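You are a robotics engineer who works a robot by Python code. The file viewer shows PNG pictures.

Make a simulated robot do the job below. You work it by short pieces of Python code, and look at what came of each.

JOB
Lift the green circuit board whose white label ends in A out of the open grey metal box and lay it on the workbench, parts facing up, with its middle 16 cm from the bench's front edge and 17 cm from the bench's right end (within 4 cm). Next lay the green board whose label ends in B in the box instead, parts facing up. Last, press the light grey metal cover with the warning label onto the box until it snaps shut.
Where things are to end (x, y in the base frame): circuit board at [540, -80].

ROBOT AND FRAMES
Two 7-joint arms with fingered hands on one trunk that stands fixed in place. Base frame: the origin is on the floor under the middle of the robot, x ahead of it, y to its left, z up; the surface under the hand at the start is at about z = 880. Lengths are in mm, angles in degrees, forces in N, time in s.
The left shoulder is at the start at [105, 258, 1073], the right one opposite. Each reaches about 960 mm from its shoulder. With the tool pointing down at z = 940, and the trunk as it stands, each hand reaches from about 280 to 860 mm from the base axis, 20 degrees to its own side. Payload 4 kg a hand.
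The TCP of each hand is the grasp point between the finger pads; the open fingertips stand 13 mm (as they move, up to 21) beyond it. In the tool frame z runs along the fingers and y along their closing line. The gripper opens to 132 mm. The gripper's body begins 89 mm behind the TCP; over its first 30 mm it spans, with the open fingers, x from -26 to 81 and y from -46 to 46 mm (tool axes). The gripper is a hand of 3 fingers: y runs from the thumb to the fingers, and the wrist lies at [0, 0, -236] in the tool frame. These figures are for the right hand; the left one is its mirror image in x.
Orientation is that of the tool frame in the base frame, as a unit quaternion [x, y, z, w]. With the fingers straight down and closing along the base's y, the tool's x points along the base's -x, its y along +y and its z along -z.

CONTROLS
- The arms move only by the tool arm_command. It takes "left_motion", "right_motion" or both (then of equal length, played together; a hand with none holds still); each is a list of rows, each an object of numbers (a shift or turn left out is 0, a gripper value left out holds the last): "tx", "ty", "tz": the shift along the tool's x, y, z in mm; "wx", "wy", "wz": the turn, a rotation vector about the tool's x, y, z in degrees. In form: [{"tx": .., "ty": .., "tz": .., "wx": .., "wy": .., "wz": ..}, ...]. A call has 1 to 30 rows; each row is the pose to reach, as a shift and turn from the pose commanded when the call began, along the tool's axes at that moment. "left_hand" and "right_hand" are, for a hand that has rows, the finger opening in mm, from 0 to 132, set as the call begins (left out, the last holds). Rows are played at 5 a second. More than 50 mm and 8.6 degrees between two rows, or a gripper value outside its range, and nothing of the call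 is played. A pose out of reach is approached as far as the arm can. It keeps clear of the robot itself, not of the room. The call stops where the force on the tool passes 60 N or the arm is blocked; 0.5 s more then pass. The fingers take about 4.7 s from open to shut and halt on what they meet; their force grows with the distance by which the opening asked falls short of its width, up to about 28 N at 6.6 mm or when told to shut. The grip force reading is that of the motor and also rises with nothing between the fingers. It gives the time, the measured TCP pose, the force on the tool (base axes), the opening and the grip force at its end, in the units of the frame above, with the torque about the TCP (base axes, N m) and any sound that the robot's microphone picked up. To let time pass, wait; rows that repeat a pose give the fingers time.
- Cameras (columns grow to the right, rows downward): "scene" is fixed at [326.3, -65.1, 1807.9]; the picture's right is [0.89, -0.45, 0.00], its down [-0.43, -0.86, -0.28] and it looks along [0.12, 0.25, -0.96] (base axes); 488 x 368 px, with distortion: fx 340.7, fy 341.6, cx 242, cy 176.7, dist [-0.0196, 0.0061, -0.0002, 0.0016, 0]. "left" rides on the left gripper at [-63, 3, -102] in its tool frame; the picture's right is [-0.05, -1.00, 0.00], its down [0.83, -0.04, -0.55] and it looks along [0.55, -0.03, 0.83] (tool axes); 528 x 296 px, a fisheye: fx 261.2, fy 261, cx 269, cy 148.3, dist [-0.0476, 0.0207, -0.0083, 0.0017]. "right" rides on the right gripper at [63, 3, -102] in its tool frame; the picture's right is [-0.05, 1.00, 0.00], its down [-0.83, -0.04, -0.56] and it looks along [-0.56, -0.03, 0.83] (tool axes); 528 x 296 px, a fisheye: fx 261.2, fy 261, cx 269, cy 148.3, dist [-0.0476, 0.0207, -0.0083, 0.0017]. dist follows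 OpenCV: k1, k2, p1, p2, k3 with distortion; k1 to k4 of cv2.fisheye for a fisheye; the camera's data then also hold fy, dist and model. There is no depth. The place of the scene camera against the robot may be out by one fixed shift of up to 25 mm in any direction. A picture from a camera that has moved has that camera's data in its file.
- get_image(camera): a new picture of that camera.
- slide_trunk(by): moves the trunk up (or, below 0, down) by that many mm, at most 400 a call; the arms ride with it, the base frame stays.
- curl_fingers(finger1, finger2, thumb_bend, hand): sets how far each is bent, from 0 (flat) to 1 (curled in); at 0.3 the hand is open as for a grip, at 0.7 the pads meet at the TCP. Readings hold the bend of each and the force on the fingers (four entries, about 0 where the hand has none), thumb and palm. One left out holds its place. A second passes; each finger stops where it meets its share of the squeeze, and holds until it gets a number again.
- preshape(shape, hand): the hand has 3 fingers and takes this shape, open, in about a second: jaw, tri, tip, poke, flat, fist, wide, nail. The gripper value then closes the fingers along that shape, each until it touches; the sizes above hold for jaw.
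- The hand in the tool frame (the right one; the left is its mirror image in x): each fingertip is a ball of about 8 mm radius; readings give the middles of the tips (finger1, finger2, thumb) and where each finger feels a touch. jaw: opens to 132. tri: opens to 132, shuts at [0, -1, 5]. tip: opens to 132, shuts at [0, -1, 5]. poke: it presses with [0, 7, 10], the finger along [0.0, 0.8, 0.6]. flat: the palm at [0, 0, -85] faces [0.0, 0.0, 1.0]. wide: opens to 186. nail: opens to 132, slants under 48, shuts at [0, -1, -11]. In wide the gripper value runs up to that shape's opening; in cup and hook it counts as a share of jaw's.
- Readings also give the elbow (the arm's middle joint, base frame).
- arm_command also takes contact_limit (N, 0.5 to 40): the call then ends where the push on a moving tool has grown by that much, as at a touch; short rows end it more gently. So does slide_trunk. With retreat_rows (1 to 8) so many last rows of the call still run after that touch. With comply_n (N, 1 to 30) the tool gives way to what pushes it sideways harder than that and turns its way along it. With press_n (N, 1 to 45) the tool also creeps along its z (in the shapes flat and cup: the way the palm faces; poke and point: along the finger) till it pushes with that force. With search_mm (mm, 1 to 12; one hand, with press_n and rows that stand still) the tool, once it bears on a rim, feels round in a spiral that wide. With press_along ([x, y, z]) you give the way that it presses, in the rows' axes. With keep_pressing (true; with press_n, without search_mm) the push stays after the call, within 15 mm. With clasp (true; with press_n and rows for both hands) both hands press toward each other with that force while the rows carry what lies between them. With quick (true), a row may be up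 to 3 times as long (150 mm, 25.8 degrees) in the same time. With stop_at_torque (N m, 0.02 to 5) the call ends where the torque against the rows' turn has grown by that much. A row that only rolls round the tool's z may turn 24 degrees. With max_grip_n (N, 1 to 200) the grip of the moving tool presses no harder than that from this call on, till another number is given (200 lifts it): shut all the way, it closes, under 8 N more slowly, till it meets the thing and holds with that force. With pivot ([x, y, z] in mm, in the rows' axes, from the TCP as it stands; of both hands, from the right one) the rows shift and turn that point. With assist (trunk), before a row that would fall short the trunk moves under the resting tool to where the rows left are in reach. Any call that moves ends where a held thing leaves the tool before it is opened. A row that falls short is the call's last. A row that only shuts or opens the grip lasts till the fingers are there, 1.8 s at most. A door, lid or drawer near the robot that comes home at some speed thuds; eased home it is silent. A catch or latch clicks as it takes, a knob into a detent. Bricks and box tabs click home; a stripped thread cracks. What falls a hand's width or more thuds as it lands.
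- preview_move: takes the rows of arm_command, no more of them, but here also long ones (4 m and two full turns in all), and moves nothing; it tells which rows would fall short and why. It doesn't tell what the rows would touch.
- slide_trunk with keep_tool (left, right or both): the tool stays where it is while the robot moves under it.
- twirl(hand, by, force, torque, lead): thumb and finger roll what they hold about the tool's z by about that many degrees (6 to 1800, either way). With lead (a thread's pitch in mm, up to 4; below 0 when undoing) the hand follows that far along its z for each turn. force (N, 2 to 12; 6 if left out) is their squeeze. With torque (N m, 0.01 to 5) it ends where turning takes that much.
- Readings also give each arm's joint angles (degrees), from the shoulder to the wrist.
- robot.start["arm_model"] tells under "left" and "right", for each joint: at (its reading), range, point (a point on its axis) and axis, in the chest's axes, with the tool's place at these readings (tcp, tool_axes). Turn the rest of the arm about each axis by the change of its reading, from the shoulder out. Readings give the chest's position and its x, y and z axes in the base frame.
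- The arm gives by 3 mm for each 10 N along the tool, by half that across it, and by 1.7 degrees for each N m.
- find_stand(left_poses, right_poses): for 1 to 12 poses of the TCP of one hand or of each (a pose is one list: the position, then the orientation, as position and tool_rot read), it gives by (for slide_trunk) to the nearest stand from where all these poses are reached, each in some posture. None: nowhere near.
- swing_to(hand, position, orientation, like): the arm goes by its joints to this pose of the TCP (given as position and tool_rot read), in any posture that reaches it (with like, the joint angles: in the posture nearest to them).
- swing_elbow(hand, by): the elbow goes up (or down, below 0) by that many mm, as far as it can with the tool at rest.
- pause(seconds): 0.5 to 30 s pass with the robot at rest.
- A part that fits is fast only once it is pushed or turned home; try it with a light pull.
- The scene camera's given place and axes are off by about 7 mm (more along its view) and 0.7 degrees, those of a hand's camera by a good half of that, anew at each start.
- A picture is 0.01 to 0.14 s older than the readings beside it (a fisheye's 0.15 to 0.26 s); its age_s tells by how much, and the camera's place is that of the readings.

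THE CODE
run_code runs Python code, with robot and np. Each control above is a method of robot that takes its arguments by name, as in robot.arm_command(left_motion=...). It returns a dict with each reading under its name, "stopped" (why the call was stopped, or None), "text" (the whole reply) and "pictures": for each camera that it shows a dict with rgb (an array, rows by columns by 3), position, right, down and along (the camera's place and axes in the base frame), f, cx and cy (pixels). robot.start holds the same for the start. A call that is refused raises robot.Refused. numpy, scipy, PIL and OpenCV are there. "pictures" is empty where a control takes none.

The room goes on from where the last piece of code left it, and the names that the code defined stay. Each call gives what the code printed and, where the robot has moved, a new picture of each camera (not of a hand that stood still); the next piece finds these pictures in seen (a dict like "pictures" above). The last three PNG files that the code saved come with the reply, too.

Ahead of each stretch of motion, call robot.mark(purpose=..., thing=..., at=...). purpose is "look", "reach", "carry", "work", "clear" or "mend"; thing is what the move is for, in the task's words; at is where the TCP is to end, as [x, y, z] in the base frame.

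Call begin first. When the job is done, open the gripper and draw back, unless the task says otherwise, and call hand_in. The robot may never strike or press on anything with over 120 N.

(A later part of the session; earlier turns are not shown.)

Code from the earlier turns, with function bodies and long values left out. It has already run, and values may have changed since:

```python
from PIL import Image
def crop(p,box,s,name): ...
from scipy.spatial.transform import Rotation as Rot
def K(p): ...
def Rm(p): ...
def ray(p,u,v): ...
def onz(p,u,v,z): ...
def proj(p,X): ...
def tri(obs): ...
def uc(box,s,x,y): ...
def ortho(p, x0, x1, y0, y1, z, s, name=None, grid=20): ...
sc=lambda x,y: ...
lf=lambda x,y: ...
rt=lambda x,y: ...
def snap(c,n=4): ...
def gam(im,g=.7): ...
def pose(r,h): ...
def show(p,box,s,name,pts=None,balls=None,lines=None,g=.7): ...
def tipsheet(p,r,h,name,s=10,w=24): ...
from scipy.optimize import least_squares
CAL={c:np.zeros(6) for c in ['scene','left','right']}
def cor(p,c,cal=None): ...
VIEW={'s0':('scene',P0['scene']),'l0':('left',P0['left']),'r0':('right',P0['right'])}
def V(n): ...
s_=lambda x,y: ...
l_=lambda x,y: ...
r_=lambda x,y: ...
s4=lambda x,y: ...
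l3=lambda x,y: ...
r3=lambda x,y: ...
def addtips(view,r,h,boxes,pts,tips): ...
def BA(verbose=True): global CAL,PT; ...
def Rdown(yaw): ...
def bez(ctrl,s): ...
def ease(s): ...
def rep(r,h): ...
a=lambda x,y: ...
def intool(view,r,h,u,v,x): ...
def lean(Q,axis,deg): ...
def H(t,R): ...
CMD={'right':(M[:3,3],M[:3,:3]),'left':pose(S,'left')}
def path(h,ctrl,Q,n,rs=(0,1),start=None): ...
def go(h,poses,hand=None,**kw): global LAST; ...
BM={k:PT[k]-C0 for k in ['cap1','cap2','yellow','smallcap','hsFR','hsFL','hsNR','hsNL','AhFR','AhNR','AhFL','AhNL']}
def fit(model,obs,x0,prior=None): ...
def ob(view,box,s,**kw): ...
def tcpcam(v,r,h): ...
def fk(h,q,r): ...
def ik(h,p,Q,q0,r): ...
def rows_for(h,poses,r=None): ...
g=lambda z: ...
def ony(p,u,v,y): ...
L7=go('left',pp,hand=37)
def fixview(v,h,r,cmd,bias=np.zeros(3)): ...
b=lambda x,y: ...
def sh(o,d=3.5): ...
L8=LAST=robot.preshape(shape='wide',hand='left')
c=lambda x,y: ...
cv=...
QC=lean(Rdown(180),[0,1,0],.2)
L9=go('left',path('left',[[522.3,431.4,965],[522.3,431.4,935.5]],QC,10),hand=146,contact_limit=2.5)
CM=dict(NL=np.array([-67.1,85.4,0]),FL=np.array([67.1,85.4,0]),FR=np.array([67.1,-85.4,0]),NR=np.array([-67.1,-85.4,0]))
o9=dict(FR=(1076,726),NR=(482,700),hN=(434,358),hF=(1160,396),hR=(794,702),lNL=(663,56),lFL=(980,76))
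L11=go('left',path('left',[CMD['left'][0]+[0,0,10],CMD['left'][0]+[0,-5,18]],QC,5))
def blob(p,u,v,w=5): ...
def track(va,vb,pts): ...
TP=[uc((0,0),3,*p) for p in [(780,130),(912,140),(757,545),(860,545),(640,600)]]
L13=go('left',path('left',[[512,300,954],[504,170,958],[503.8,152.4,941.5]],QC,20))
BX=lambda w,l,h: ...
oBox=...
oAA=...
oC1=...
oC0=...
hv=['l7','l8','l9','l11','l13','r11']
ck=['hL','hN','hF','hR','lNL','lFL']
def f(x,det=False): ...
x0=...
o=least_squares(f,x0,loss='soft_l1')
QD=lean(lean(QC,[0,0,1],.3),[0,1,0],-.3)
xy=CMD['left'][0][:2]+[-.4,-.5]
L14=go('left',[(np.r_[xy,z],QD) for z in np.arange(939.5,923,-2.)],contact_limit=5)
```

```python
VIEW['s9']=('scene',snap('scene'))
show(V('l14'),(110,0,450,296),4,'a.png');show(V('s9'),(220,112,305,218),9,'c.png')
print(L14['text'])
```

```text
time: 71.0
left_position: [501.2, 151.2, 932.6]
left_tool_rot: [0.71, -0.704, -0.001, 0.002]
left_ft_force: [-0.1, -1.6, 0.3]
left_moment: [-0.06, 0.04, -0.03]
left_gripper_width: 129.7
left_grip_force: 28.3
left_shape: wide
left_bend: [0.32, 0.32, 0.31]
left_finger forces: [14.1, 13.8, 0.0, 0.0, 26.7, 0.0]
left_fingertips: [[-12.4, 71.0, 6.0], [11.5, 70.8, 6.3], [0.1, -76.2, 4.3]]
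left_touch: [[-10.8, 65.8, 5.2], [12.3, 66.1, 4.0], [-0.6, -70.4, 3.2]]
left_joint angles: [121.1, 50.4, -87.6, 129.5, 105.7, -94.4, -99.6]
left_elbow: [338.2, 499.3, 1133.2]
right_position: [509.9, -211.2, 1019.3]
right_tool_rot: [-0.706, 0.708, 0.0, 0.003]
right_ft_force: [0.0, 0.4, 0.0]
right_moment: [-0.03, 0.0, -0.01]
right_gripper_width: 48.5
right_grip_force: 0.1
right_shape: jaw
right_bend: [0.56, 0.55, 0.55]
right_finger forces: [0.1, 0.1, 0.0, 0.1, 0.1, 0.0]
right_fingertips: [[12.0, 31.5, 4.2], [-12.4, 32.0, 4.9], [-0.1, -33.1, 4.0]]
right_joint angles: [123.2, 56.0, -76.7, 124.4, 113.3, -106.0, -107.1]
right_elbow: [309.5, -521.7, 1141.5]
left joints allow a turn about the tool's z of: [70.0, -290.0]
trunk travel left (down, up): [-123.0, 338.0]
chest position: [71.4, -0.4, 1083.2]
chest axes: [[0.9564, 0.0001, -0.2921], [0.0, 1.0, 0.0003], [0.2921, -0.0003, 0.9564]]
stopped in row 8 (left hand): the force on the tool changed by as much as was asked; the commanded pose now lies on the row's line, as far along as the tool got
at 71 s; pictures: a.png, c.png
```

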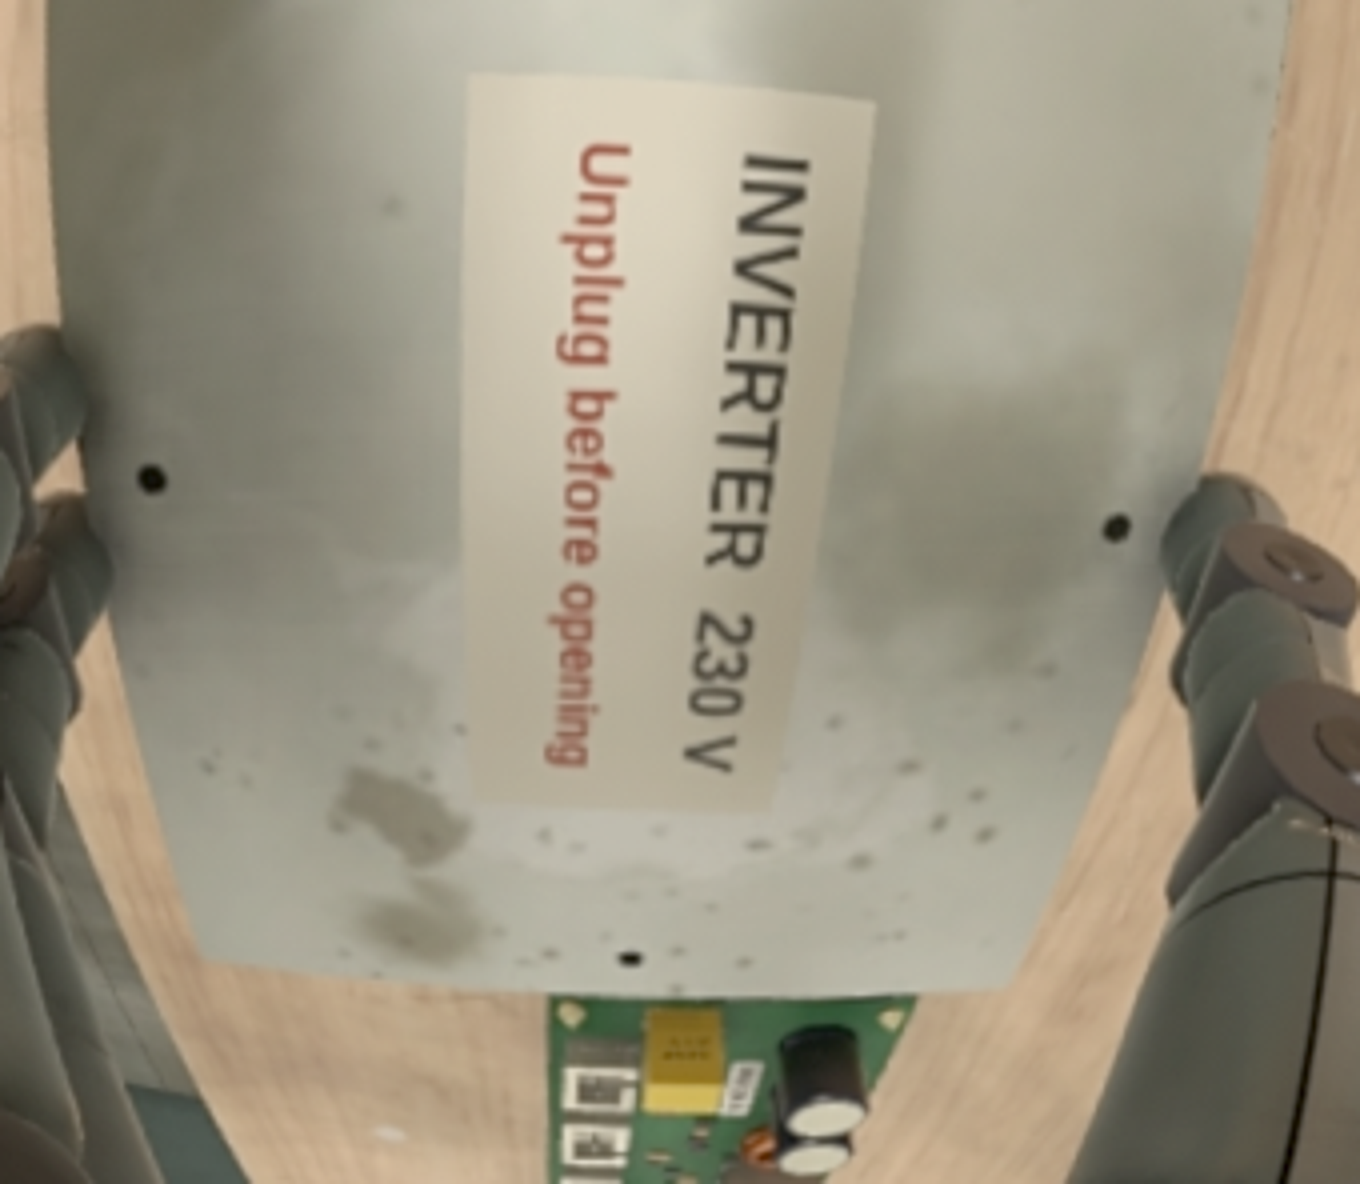

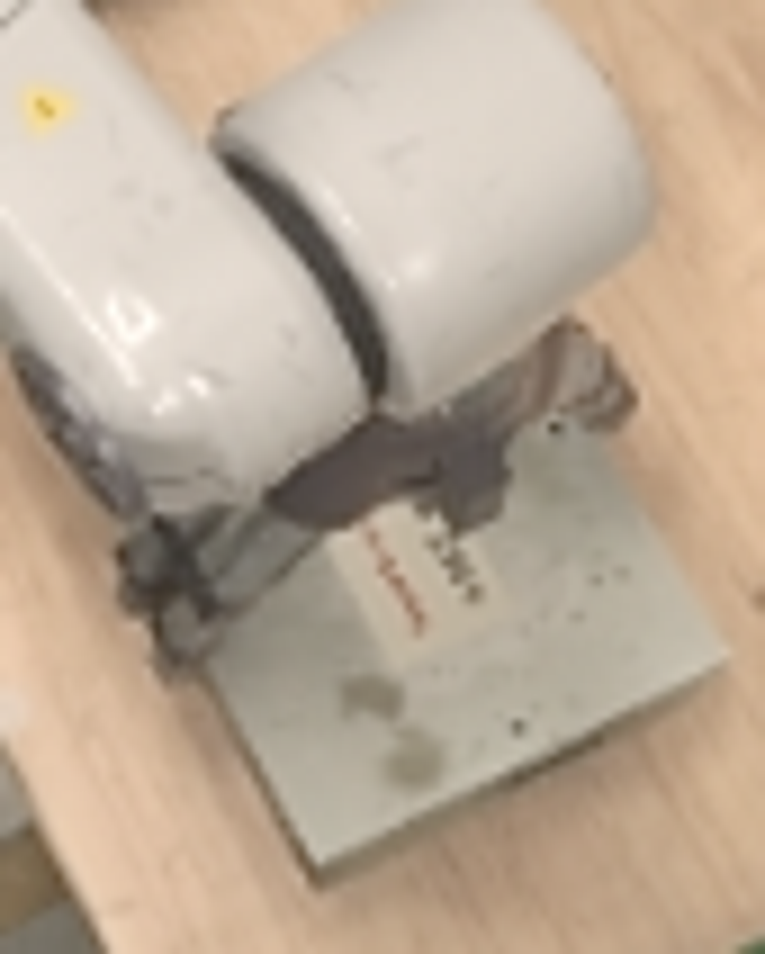

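```python
for i,c_ in enumerate(['scene','left','right']): CAL[c_]=CAL[c_]+o.x[6*i:6*i+6]
cd=o.x[54+21:]
CM={k:np.array(p,float) for k,p in BX(cd[0],cd[1],0).items()};CM['FRb'][2]=CM['NRb'][2]=-11.2
for j,k in enumerate(ck): CM[k]=np.r_[cd[2+2*j:4+2*j],0]
fit(CM,oC1[:7],[503,152,940,0,0,0])
t,R=fit(CM,ob('l14',(110,0),4,FR=(1012,991),NR=(204,957),hN=(152,479),hF=(1116,528),hR=(631,958),lNL=(469,73),lFL=(877,101)),[503,152,930,0,0,0])
t0,Q=CMD['left'];Q=QD;CMD['left']=(t0,Q)
robot.mark(purpose='work',thing='light grey metal cover',at=[501,149,926])
L15=go('left',[(t0+d,Q) for d in [[0,-1.3,0],[0,-2.5,0],[0,-2.5,-1],[0,-2.4,-2.5],[0,-2.2,-4],[0,-2,-5.5],[0,-2,-7],[0,-2,-8.5]]],contact_limit=6)
VIEW['l15']=('left',snap('left'));VIEW['r15']=('right',snap('right'))
print(np.array2string(track('l13','l15',TP),precision=2),tcpcam('l15',L15,'left')[0])
show(V('r15'),(235,225,345,296),10,'b.png')
```

```text
[503.4 152.2 940.7   0.    0.4   0.3] res [0.2 0.2 0.2 0.1 0.  0.1 0.2]
[503.3 152.1 930.5  -3.8   0.1   0.7] res [0.5 0.4 0.3 0.5 0.2 0.2 0.1]
t 73.3 stopped stopped in row 8 (left hand): the force on the tool changed by as much as was asked; the commanded pose now lies on the row's line, as far along as the tool got pos [501.3 148.3 926.9] yaw -179.5 tilt [0.2 0.2]
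{'ft_force': [-0.8, -0.6, -0.6], 'moment': [0.01, -0.08, 0.01], 'gripper_width': 129.6, 'grip_force': 27.3, 'shape': 'wide', 'bend': [0.32, 0.32, 0.31], 'finger forces': [13.7, 14.4, 0.1, 0.1, 26.7, 0.0], 'fingertips': [[-12.4, 71.0, 6.0], [11.5, 70.8, 6.3], [0.1, -76.2, 4.3]], 'touch': [[-12.5, 66.2, 3.9], [11.6, 66.3, 3.7], [-0.5, -70.5, 3.7]], 'joint angles': [120.5, 50.2, -87.8, 130.0, 104.5, -94.0, -99.1], 'elbow': [342.3, 497.8, 1129.2], "joints allow a turn about the tool's z of": [70.0, -290.0]}
  > left joints allow a turn about the tool's z of: [70.0, -290.0]
  > stopped in row 8 (left hand): the force on the tool changed by as much as was asked; the commanded pose now lies on the row's line, as far along as the tool got
cmd [501.3 148.3 926.9]
[[-0.42  0.14]
 [-0.46  0.09]
 [-0.35  0.6 ]
 [-0.25  0.47]
 [ 0.58  0.62]] [499.8 149.4 928.6]
at 73 s; pictures: scene, left, b.png
```

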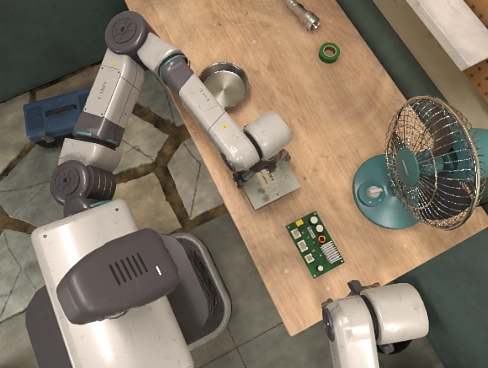

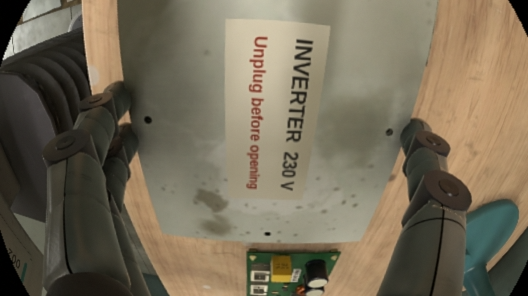

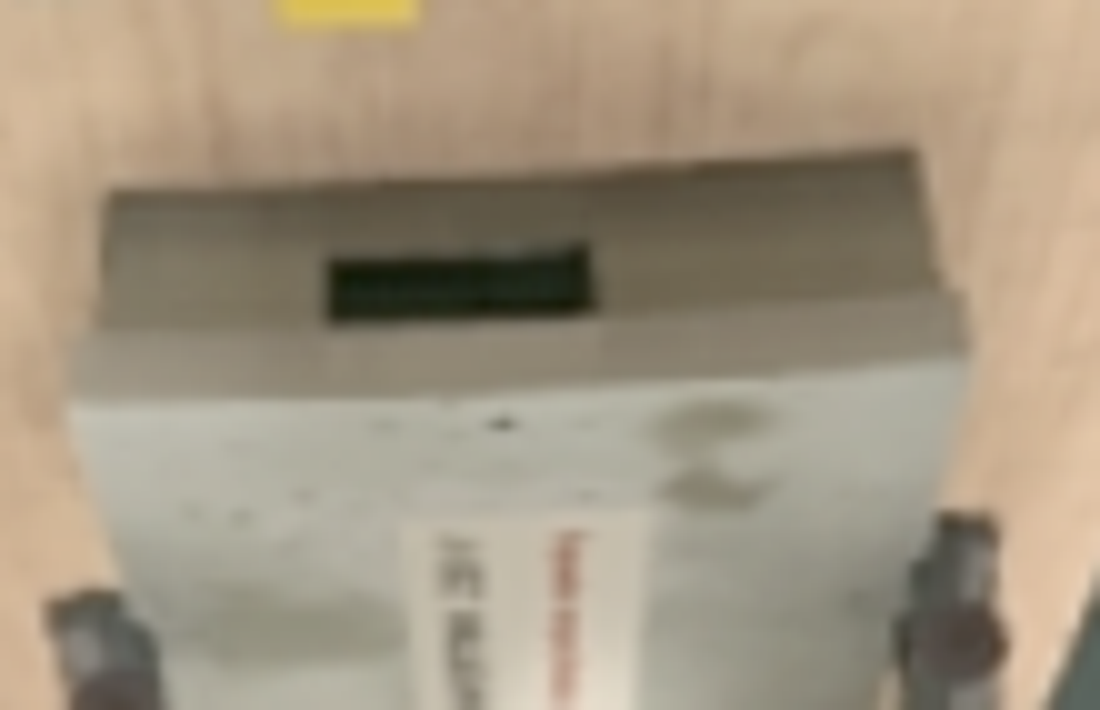

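```python
robot.mark(purpose='work',thing='light grey metal cover',at=[501,149,925])
L16=go('left',[CMD['left']]*8,press_n=25)
VIEW['l16']=('left',snap('left'));VIEW['r16']=('right',snap('right'))
print(np.array2string(track('l13','l16',TP),precision=2),tcpcam('l16',L16,'left')[0]);print([k for k in L16 if not k.startswith(('left','right'))])
show(V('r16'),(235,225,345,296),10,'b.png')
```

```text
t 75.2 stopped None pos [502.1 150.1 923.9] yaw -179.5 tilt [0.4 0.1]
{'ft_force': [-1.7, 0.2, 23.6], 'mean force': [-2.13, 0.51, 18.72], 'moment': [0.01, 0.13, 0.0], 'gripper_width': 129.0, 'grip_force': 27.8, 'shape': 'wide', 'bend': [0.31, 0.31, 0.31], 'finger forces': [13.1, 13.2, 0.0, 0.0, 26.4, 0.0], 'fingertips': [[-11.7, 71.8, 4.8], [10.9, 72.1, 4.3], [-0.1, -74.9, 4.4]], 'touch': [[-12.4, 67.2, 2.9], [12.6, 67.0, 2.8], [-0.1, -69.2, 2.3]], 'joint angles': [119.8, 50.3, -87.9, 130.0, 103.7, -93.7, -99.3], 'elbow': [337.6, 497.4, 1129.5], "joints allow a turn about the tool's z of": [70.0, -270.0]}
  > left joints allow a turn about the tool's z of: [70.0, -270.0]
  > heard: snap
cmd [502.1 150.1 923.9]
[[-2.97  0.64]
 [-1.98  0.51]
 [-2.2   2.45]
 [-1.84  2.46]
 [-1.74  2.53]] [501.3 149.6 925. ]
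['stopped', 'text', 'time', 'trunk travel left (down, up)', 'chest position', 'chest axes', 'heard', 'pictures']
at 75 s; pictures: scene, left, b.png
```

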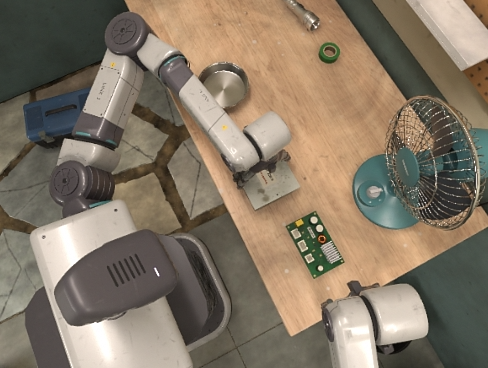

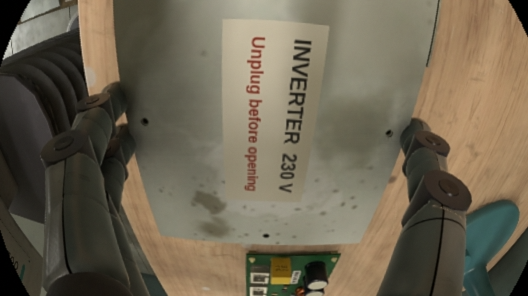

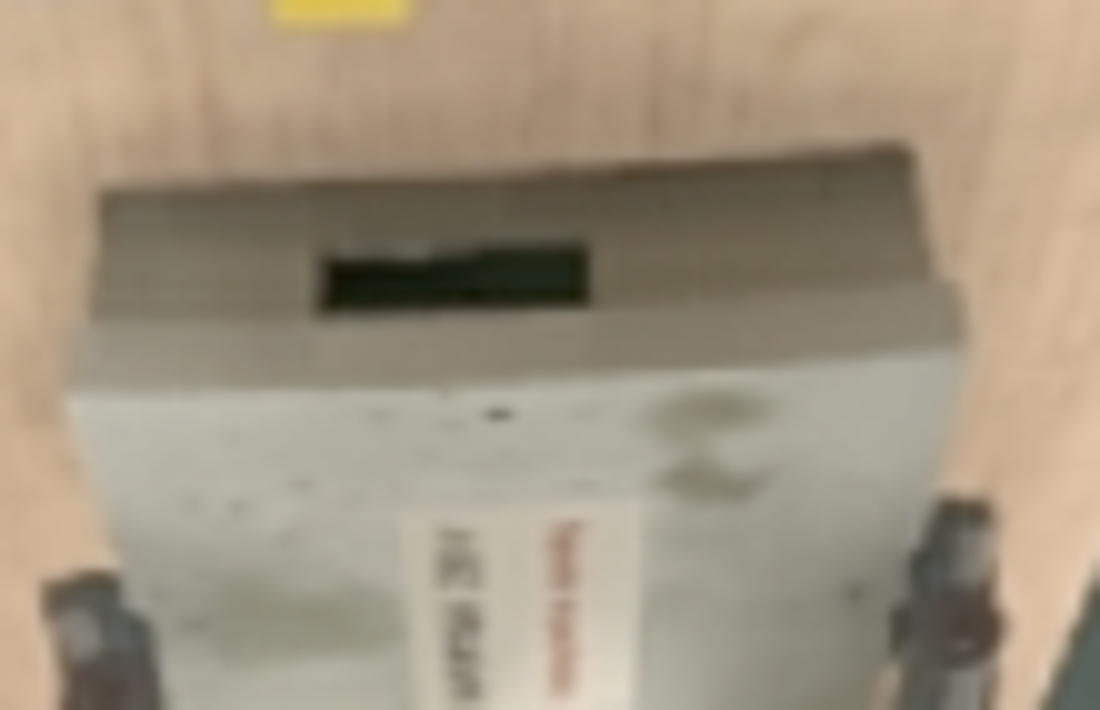

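```python
r=robot.get_image(camera='left'); print({k:r[k] for k in r if k in('left_ft_force','left_position','time')})
fz=r['left_ft_force'][2] if 'left_ft_force' in r else robot.pause(seconds=.5)['left_ft_force'][2]
up=max(fz,0)*.33+4.5; print(fz,up)
t0,Q=CMD['left']
robot.mark(purpose='work',thing='light grey metal cover',at=[501,150,929])
L17=go('left',[(t0+[0,0,up*s],Q) for s in (.3,.6,.85,1,1,1)])
VIEW['l17']=('left',snap('left'));VIEW['r17']=('right',snap('right'))
print(np.array2string(track('l13','l17',TP),precision=2),tcpcam('l17',L17,'left')[0])
show(V('r17'),(235,225,345,296),10,'b.png')
```

```text
{}
23.6 12.288
t 77.0 stopped None pos [500.6 149.3 925.8] yaw -179.5 tilt [0.4 0.1]
{'ft_force': [0.3, 1.3, 0.9], 'mean force': [0.35, 1.51, 0.79], 'moment': [0.0, -0.21, 0.0], 'gripper_width': 129.0, 'grip_force': 28.3, 'shape': 'wide', 'bend': [0.31, 0.31, 0.31], 'finger forces': [12.9, 13.0, 0.0, 0.1, 26.0, 0.0], 'fingertips': [[-11.7, 71.8, 4.8], [10.9, 72.1, 4.3], [-0.1, -74.9, 4.4]], 'touch': [[-12.1, 66.0, 3.8], [12.4, 66.2, 3.6], [0.1, -69.5, 4.3]], 'joint angles': [120.0, 50.2, -87.5, 130.2, 104.0, -94.1, -98.9], 'elbow': [336.2, 499.8, 1129.3], "joints allow a turn about the tool's z of": [70.0, -290.0]}
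  > left joints allow a turn about the tool's z of: [70.0, -290.0]
cmd [502.1 150.1 936.2]
[[-2.03 -0.18]
 [-1.87 -0.3 ]
 [-1.46  0.82]
 [-1.44  0.56]
 [-0.3   0.92]] [500.2 148.5 926.8]
at 77 s; pictures: scene, b.png
```

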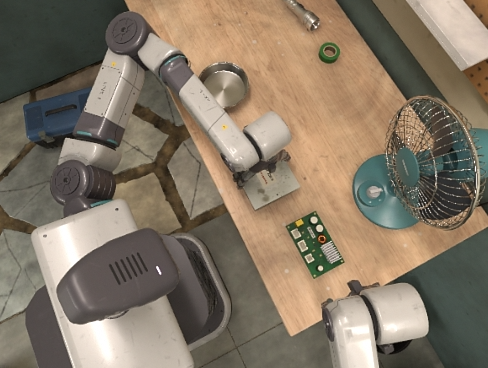

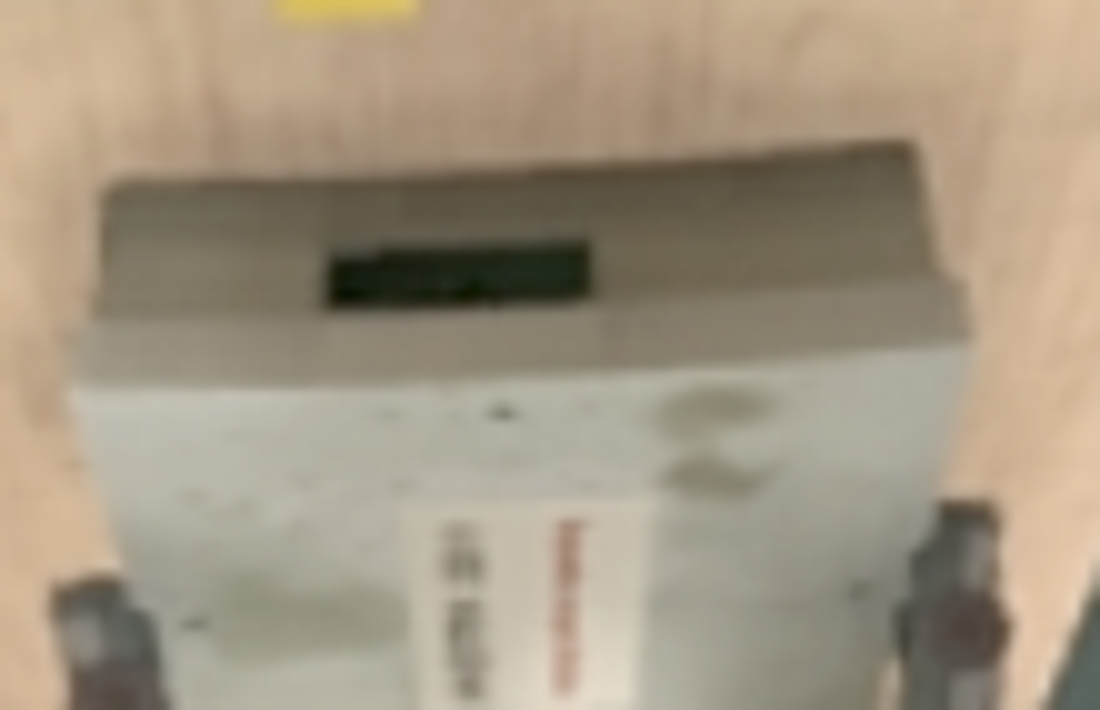

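```python
CMD['left']=pose(L17,'left');t0,Q=CMD['left']
L18=go('left',[(t0+[0,0,s],Q) for s in (1.7,3.4,5,5,5)])
VIEW['l18']=('left',snap('left'));VIEW['r18']=('right',snap('right'))
print(np.array2string(track('l13','l18',TP),precision=2),tcpcam('l18',L18,'left')[0])
Image.fromarray(np.vstack([show(V(v),(235,225,345,275),10,None) for v in('r17','r18')])).save('b.png')
```

```text
t 78.5 stopped None pos [500.7 147.5 938.7] yaw -179.6 tilt [ 2.7 -0.1]
{'ft_force': [-5.9, -0.5, 13.3], 'mean force': [-4.78, 0.1, 11.19], 'moment': [0.01, -1.19, 0.01], 'gripper_width': 109.7, 'grip_force': 28.5, 'shape': 'wide', 'bend': [0.41, 0.41, 0.37], 'finger forces': [7.8, 7.8, 0.0, 0.0, 17.9, 0.1], 'fingertips': [[-12.2, 54.8, 9.2], [11.6, 55.4, 7.6], [0.1, -55.7, 8.1]], 'touch': [[-12.0, 49.5, 8.0], [10.8, 48.9, 9.1], [0.3, -60.6, 15.7]], 'joint angles': [120.9, 50.6, -86.6, 131.0, 103.6, -94.3, -98.4], 'elbow': [340.1, 499.4, 1131.9], "joints allow a turn about the tool's z of": [70.0, -290.0]}
  > left joints allow a turn about the tool's z of: [70.0, -290.0]
cmd [500.6 149.3 930.8]
[[ -5.29 -11.01]
 [-10.56   1.02]
 [ -5.23 100.58]
 [ -7.7  -10.3 ]
 [ 26.25  -6.9 ]] [499.5 148.1 939.4]
at 78 s; pictures: scene, left, b.png
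```

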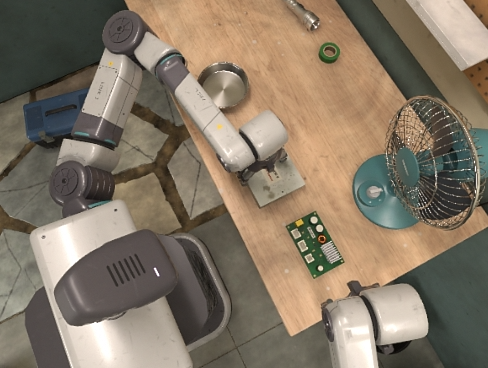

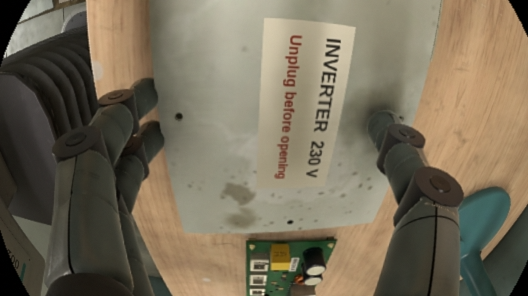

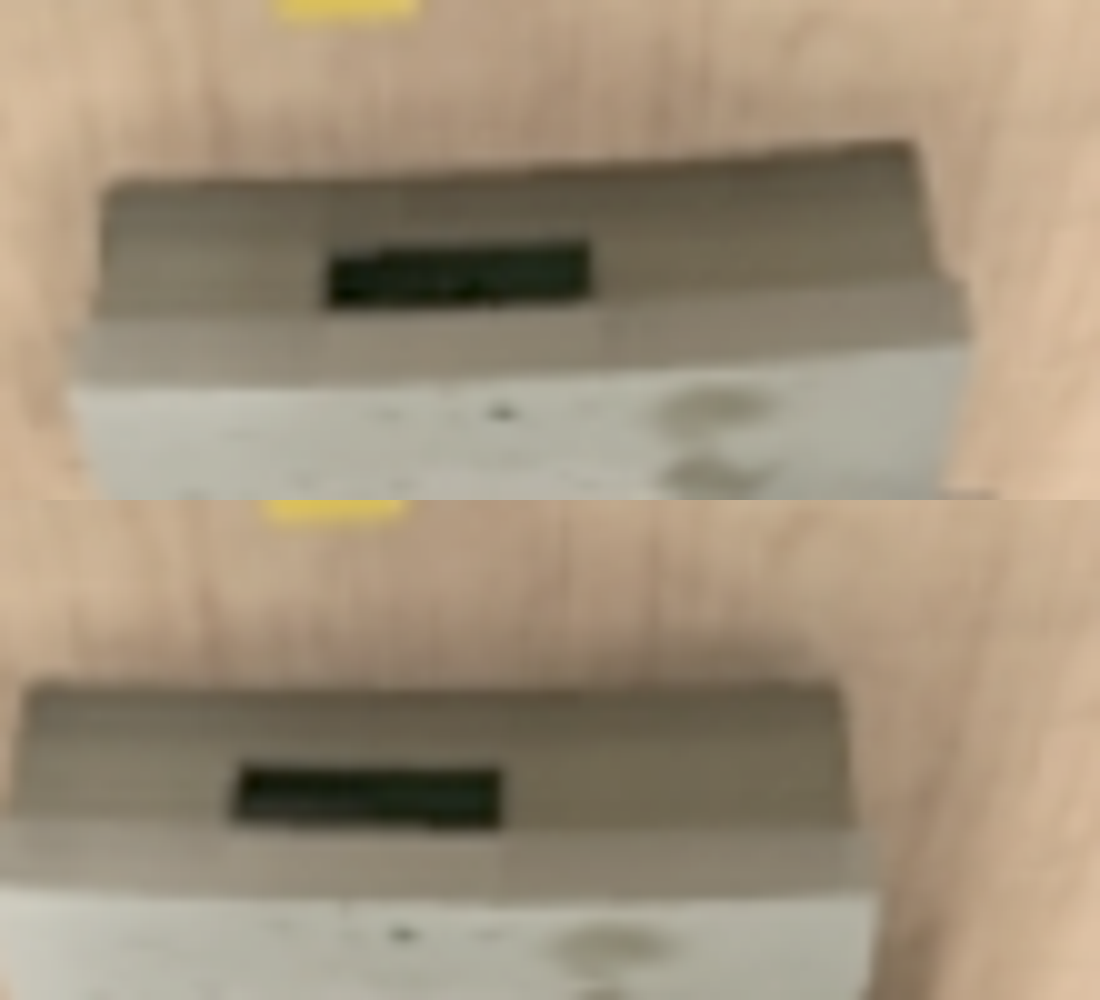

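```python
t0,Q=CMD['left']
robot.mark(purpose='clear',thing='light grey metal cover',at=[505,270,1030])
pp=[(t0+[0,0,.5],lean(Q,[0,1,0],-2)),(t0+[0,0,4],lean(Q,[0,1,0],-3))]
pp+=path('left',[t0+[0,0,55],[502,190,1025],[505,270,1030]],Rdown(180),9,start=pp[-1])
L19=go('left',pp,hand=120)
VIEW['l19']=('left',snap('left'));VIEW['r19']=('right',snap('right'));VIEW['s10']=('scene',snap('scene'))
show(V('l19'),(110,0,450,296),4,'a.png')
Image.fromarray(np.vstack([show(V(v),(220,225,345,296),8,None) for v in('r17','r19')])).save('b.png')
show(V('s10'),(170,30,400,300),4,'c.png')
```

```text
t 82.0 stopped None pos [ 506.5  269.6 1029.7] yaw 179.8 tilt [-0.4 -0.1]
{'ft_force': [0.1, 0.3, 0.4], 'moment': [0.03, 0.04, -0.01], 'gripper_width': 121.1, 'grip_force': 0.1, 'shape': 'wide', 'bend': [0.34, 0.34, 0.33], 'finger forces': [0.0, 0.0, 0.0, 0.0, 0.0, 0.1], 'fingertips': [[-12.1, 68.2, 5.1], [11.9, 68.1, 6.7], [0.8, -69.3, 4.9]], 'joint angles': [127.0, 63.6, -79.0, 124.0, 115.0, -108.3, -114.6], 'elbow': [270.8, 548.8, 1138.7], "joints allow a turn about the tool's z of": [60.0, -290.0]}
  > left joints allow a turn about the tool's z of: [60.0, -290.0]
cmd [ 505.  270. 1030.]
at 82 s; pictures: scene, left, a.png, b.png, c.png
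```

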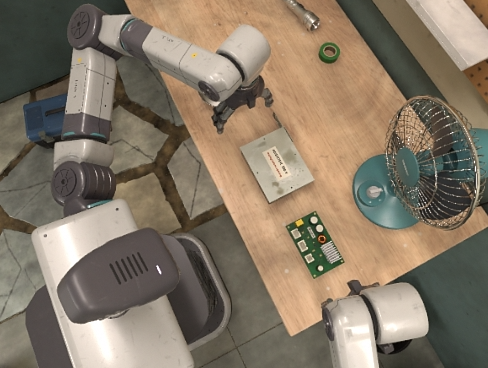

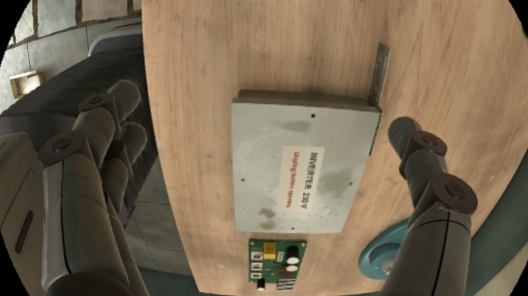

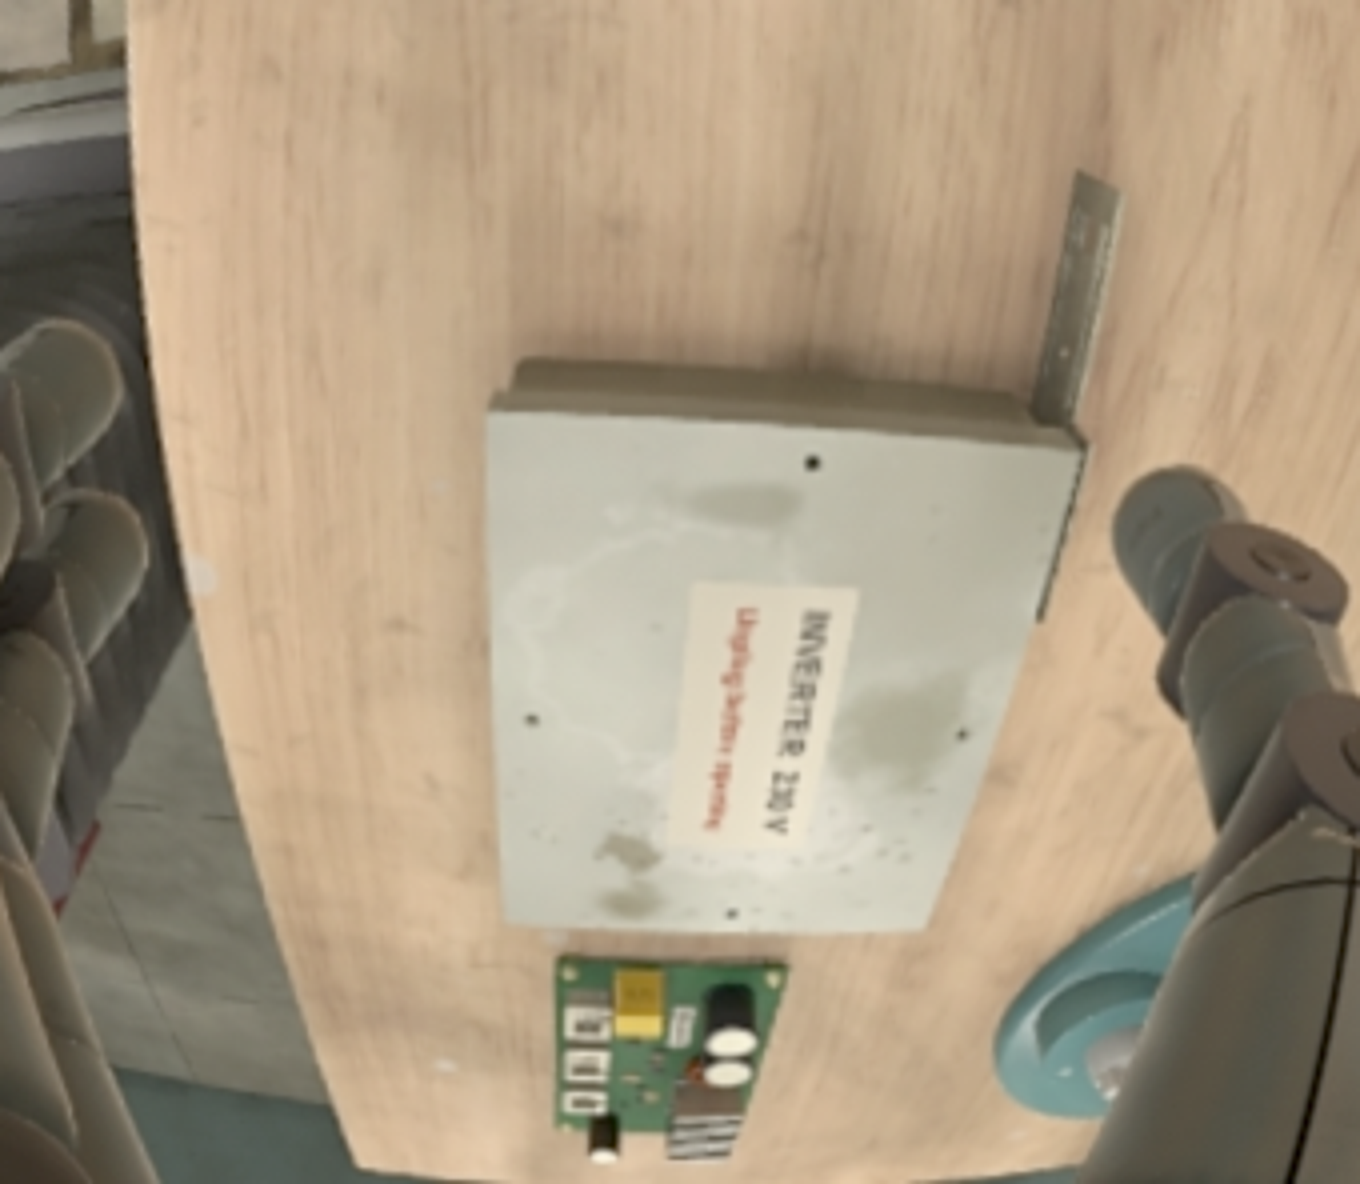

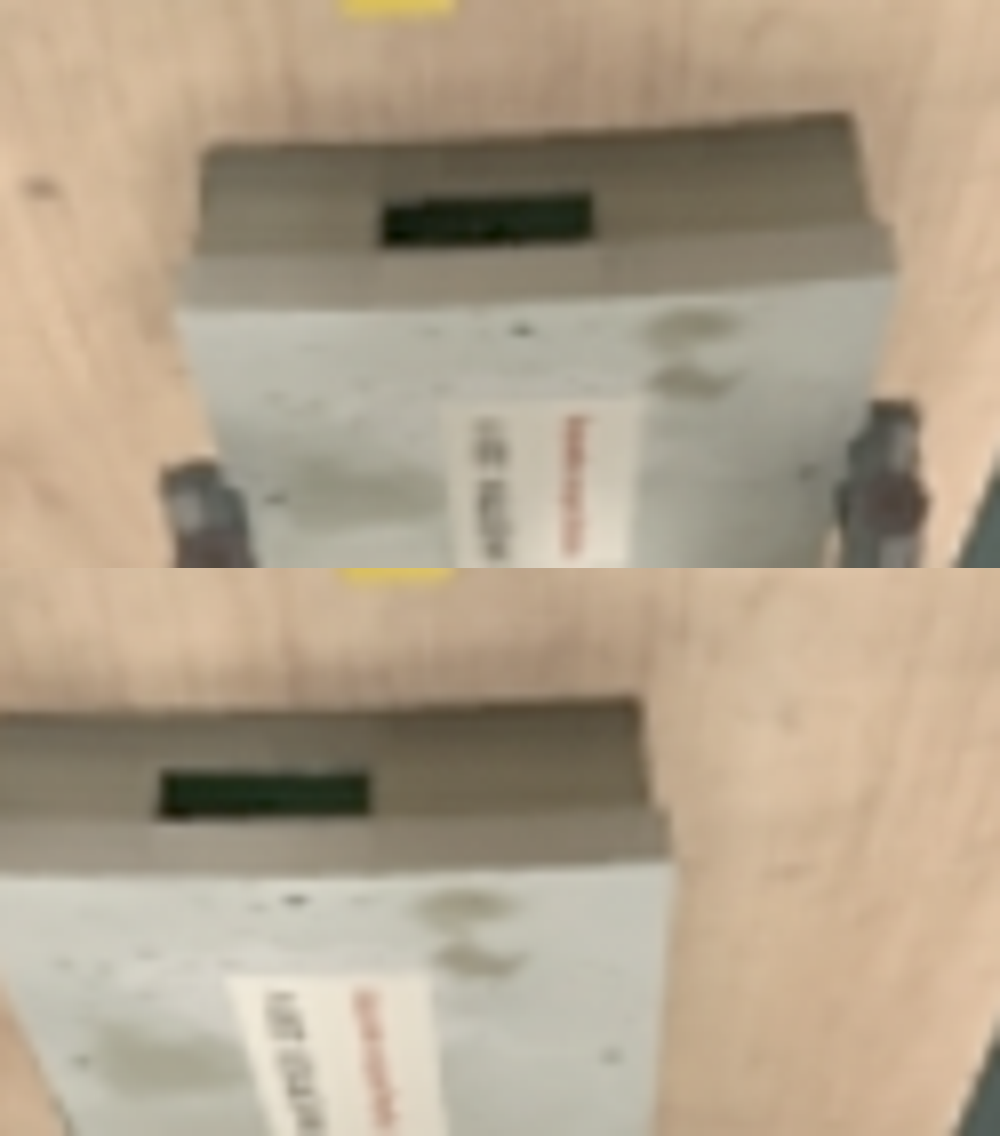

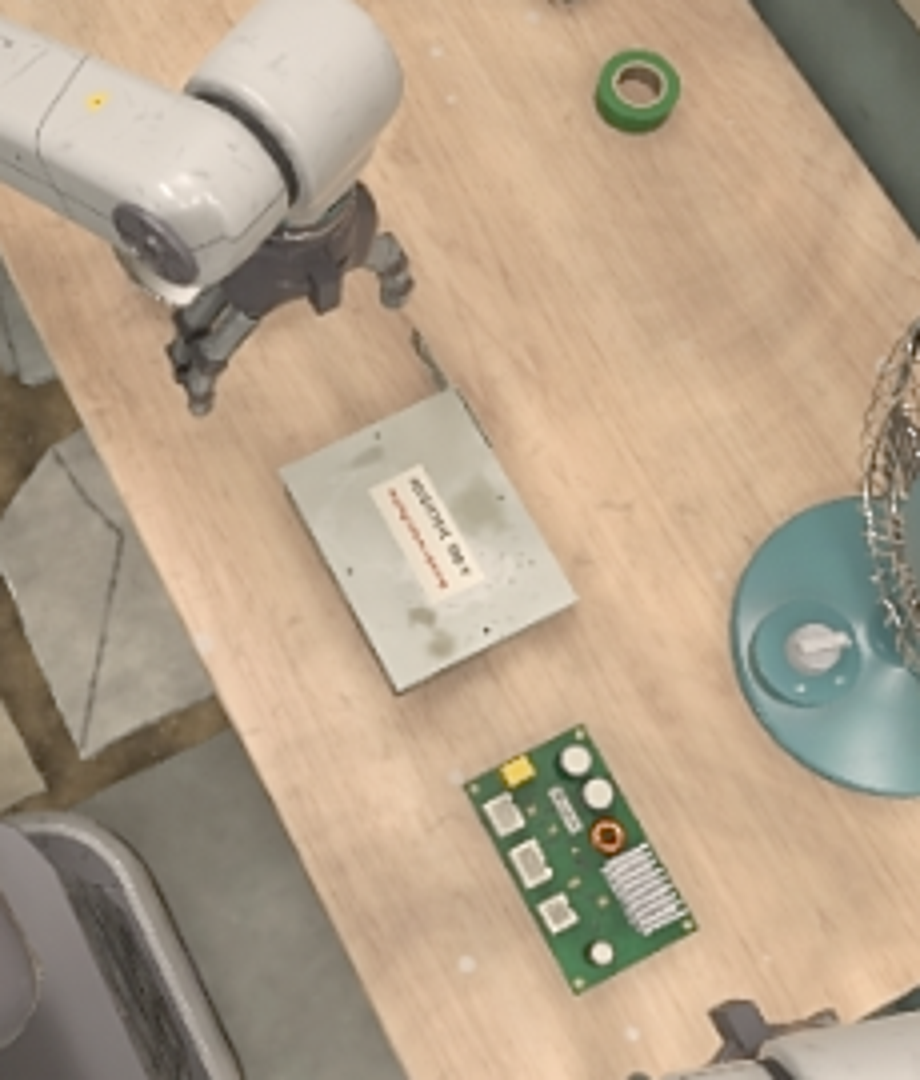

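```python
oc=ob('l19',(110,0),4,NL=(487,408),FL=(1080,449),FR=(925,931),NR=(505,922),hL=(812,463),hN=(532,720),hF=(962,734),hR=(731,914))+ob('s10',(170,30),4,hL=(378,436),hN=(349,571),hF=(501,497),hR=(486,630),NL=(278,471),FR=(579,599))
t,R=fit(CM,oc,[540,150,925,0,0,0]);print('shift',t[:2]-[498.6,150.2],np.linalg.norm(t[:2]-[498.6,150.2]))
print('bracket tip now',onz(V('l19'),*uc((110,0),4,1123,190),898),'start ~ (573,300)')
show(V('r19'),(215,225,305,296),12,'a.png',g=.5)
```

```text
[542.9 150.9 923.5  -0.4  -0.1   0.5] res [0.3 0.5 0.2 0.5 0.5 0.3 0.3 0.4 0.9 0.5 0.8 0.8 0.5 0.8]
shift [44.3  0.7] 44.32492820292762
bracket tip now [617.5 295.2 898. ] start ~ (573,300)
at 82 s; pictures: a.png
```

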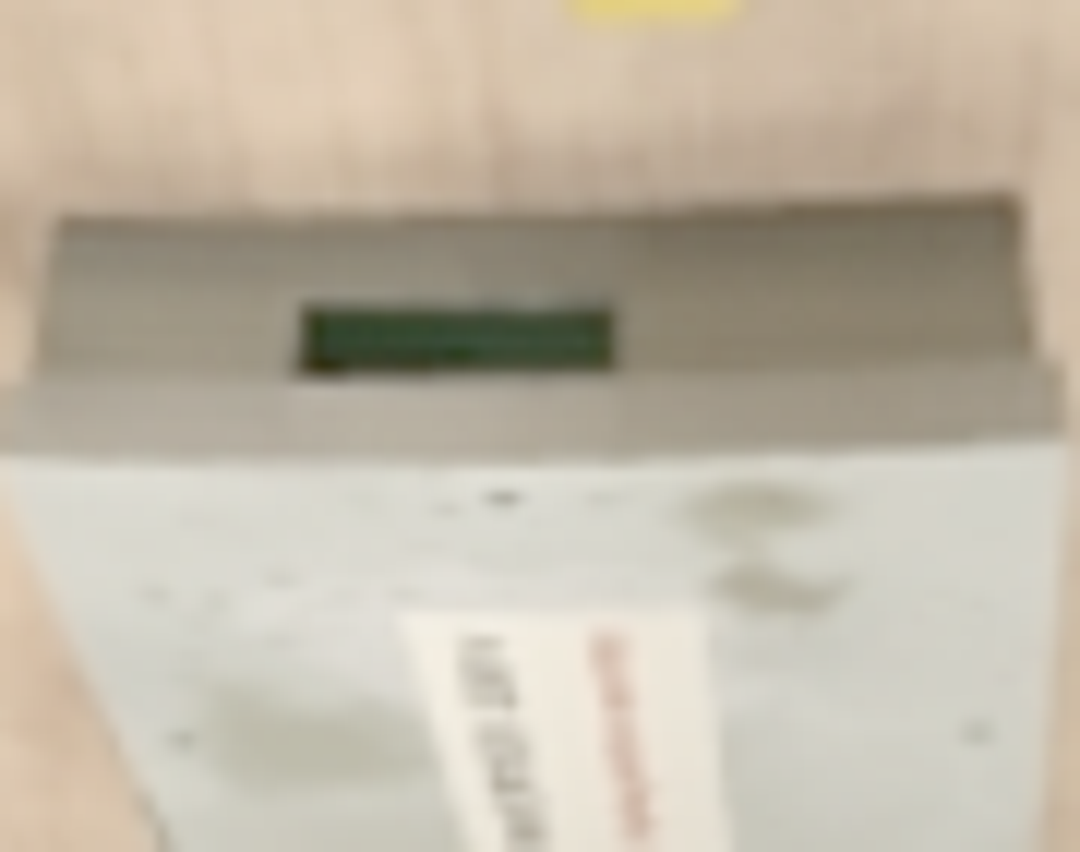

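```python
a0=np.mean([onz(V('s0'),*s_(*p)[1:],923) for p in[(553,657),(359,750)]],0)
a1=np.mean([onz(V('s10'),*uc((170,30),4,*p),924) for p in[(501,497),(349,571)]],0);print(a0,a1,np.linalg.norm((a1-a0)[:2]))
from scipy.ndimage import map_coordinates,gaussian_filter1d
out=[]
for v,xc in [('r15',502.5),('r16',502.5),('r17',502.5),('r19',543)]:
    zs=np.arange(870,935,.05);p=V(v);g=p['rgb'].astype(float).mean(2)
    def prof(xs,y):
        X,Z=np.meshgrid(xs,zs);uv=proj(p,np.c_[X.ravel(),np.full(X.size,y),Z.ravel()]);return np.gradient(map_coordinates(g,[uv[:,1],uv[:,0]],order=3).reshape(X.shape).mean(1))
    def edge(d,lo,hi,s):
        m=(zs>lo)&(zs<hi);w=np.clip(s*d[m]-.3*(s*d[m]).max(),0,None);return (w*zs[m]).sum()/w.sum()
    xs=xc+np.arange(-55,55,.5);xn=xc+np.arange(-8,25,.5)
    b_=edge(prof(xs,69),874,888,-1);tp=edge(prof(xs,66),919,931,1);sk=edge(prof(xn,66),908,918,1)
    print(v,'bottom %.1f top %.1f  height %.1f skirt %.1f'%(b_,tp,tp-b_,sk-b_))
print(L18.get('heard'),L19.get('heard'))
fit(BM,ob('s10',(170,30),4,cap1=(575,760),cap2=(598,793),smallcap=(600,952),yellow=(517,770),AhNR=(580,983),AhNL=(474,788),AhFR=(690,926),AhFL=(581,735)),[540,-80,889.5,0,0,0],prior=[99,99,1,.1,.1,99]);
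```

```text
[499.2 151.8 923. ] [544.2 151.3 924. ] 45.01963735989878
r15 bottom 882.6 top 925.9  height 43.3 skirt 30.2
r16 bottom 882.7 top 924.8  height 42.1 skirt 28.8
r17 bottom 883.5 top 925.5  height 42.0 skirt 28.9
r19 bottom 881.6 top 923.9  height 42.3 skirt 29.0
None None
[538.1 -79.  889.5  -0.   -0.    0.2] res [0.3 0.1 0.5 0.3 0.2 0.3 0.7 0.5]
at 82 s; pictures: none, as the robot has not moved
```

Request:
hand_in()

```text
Handed in.
```

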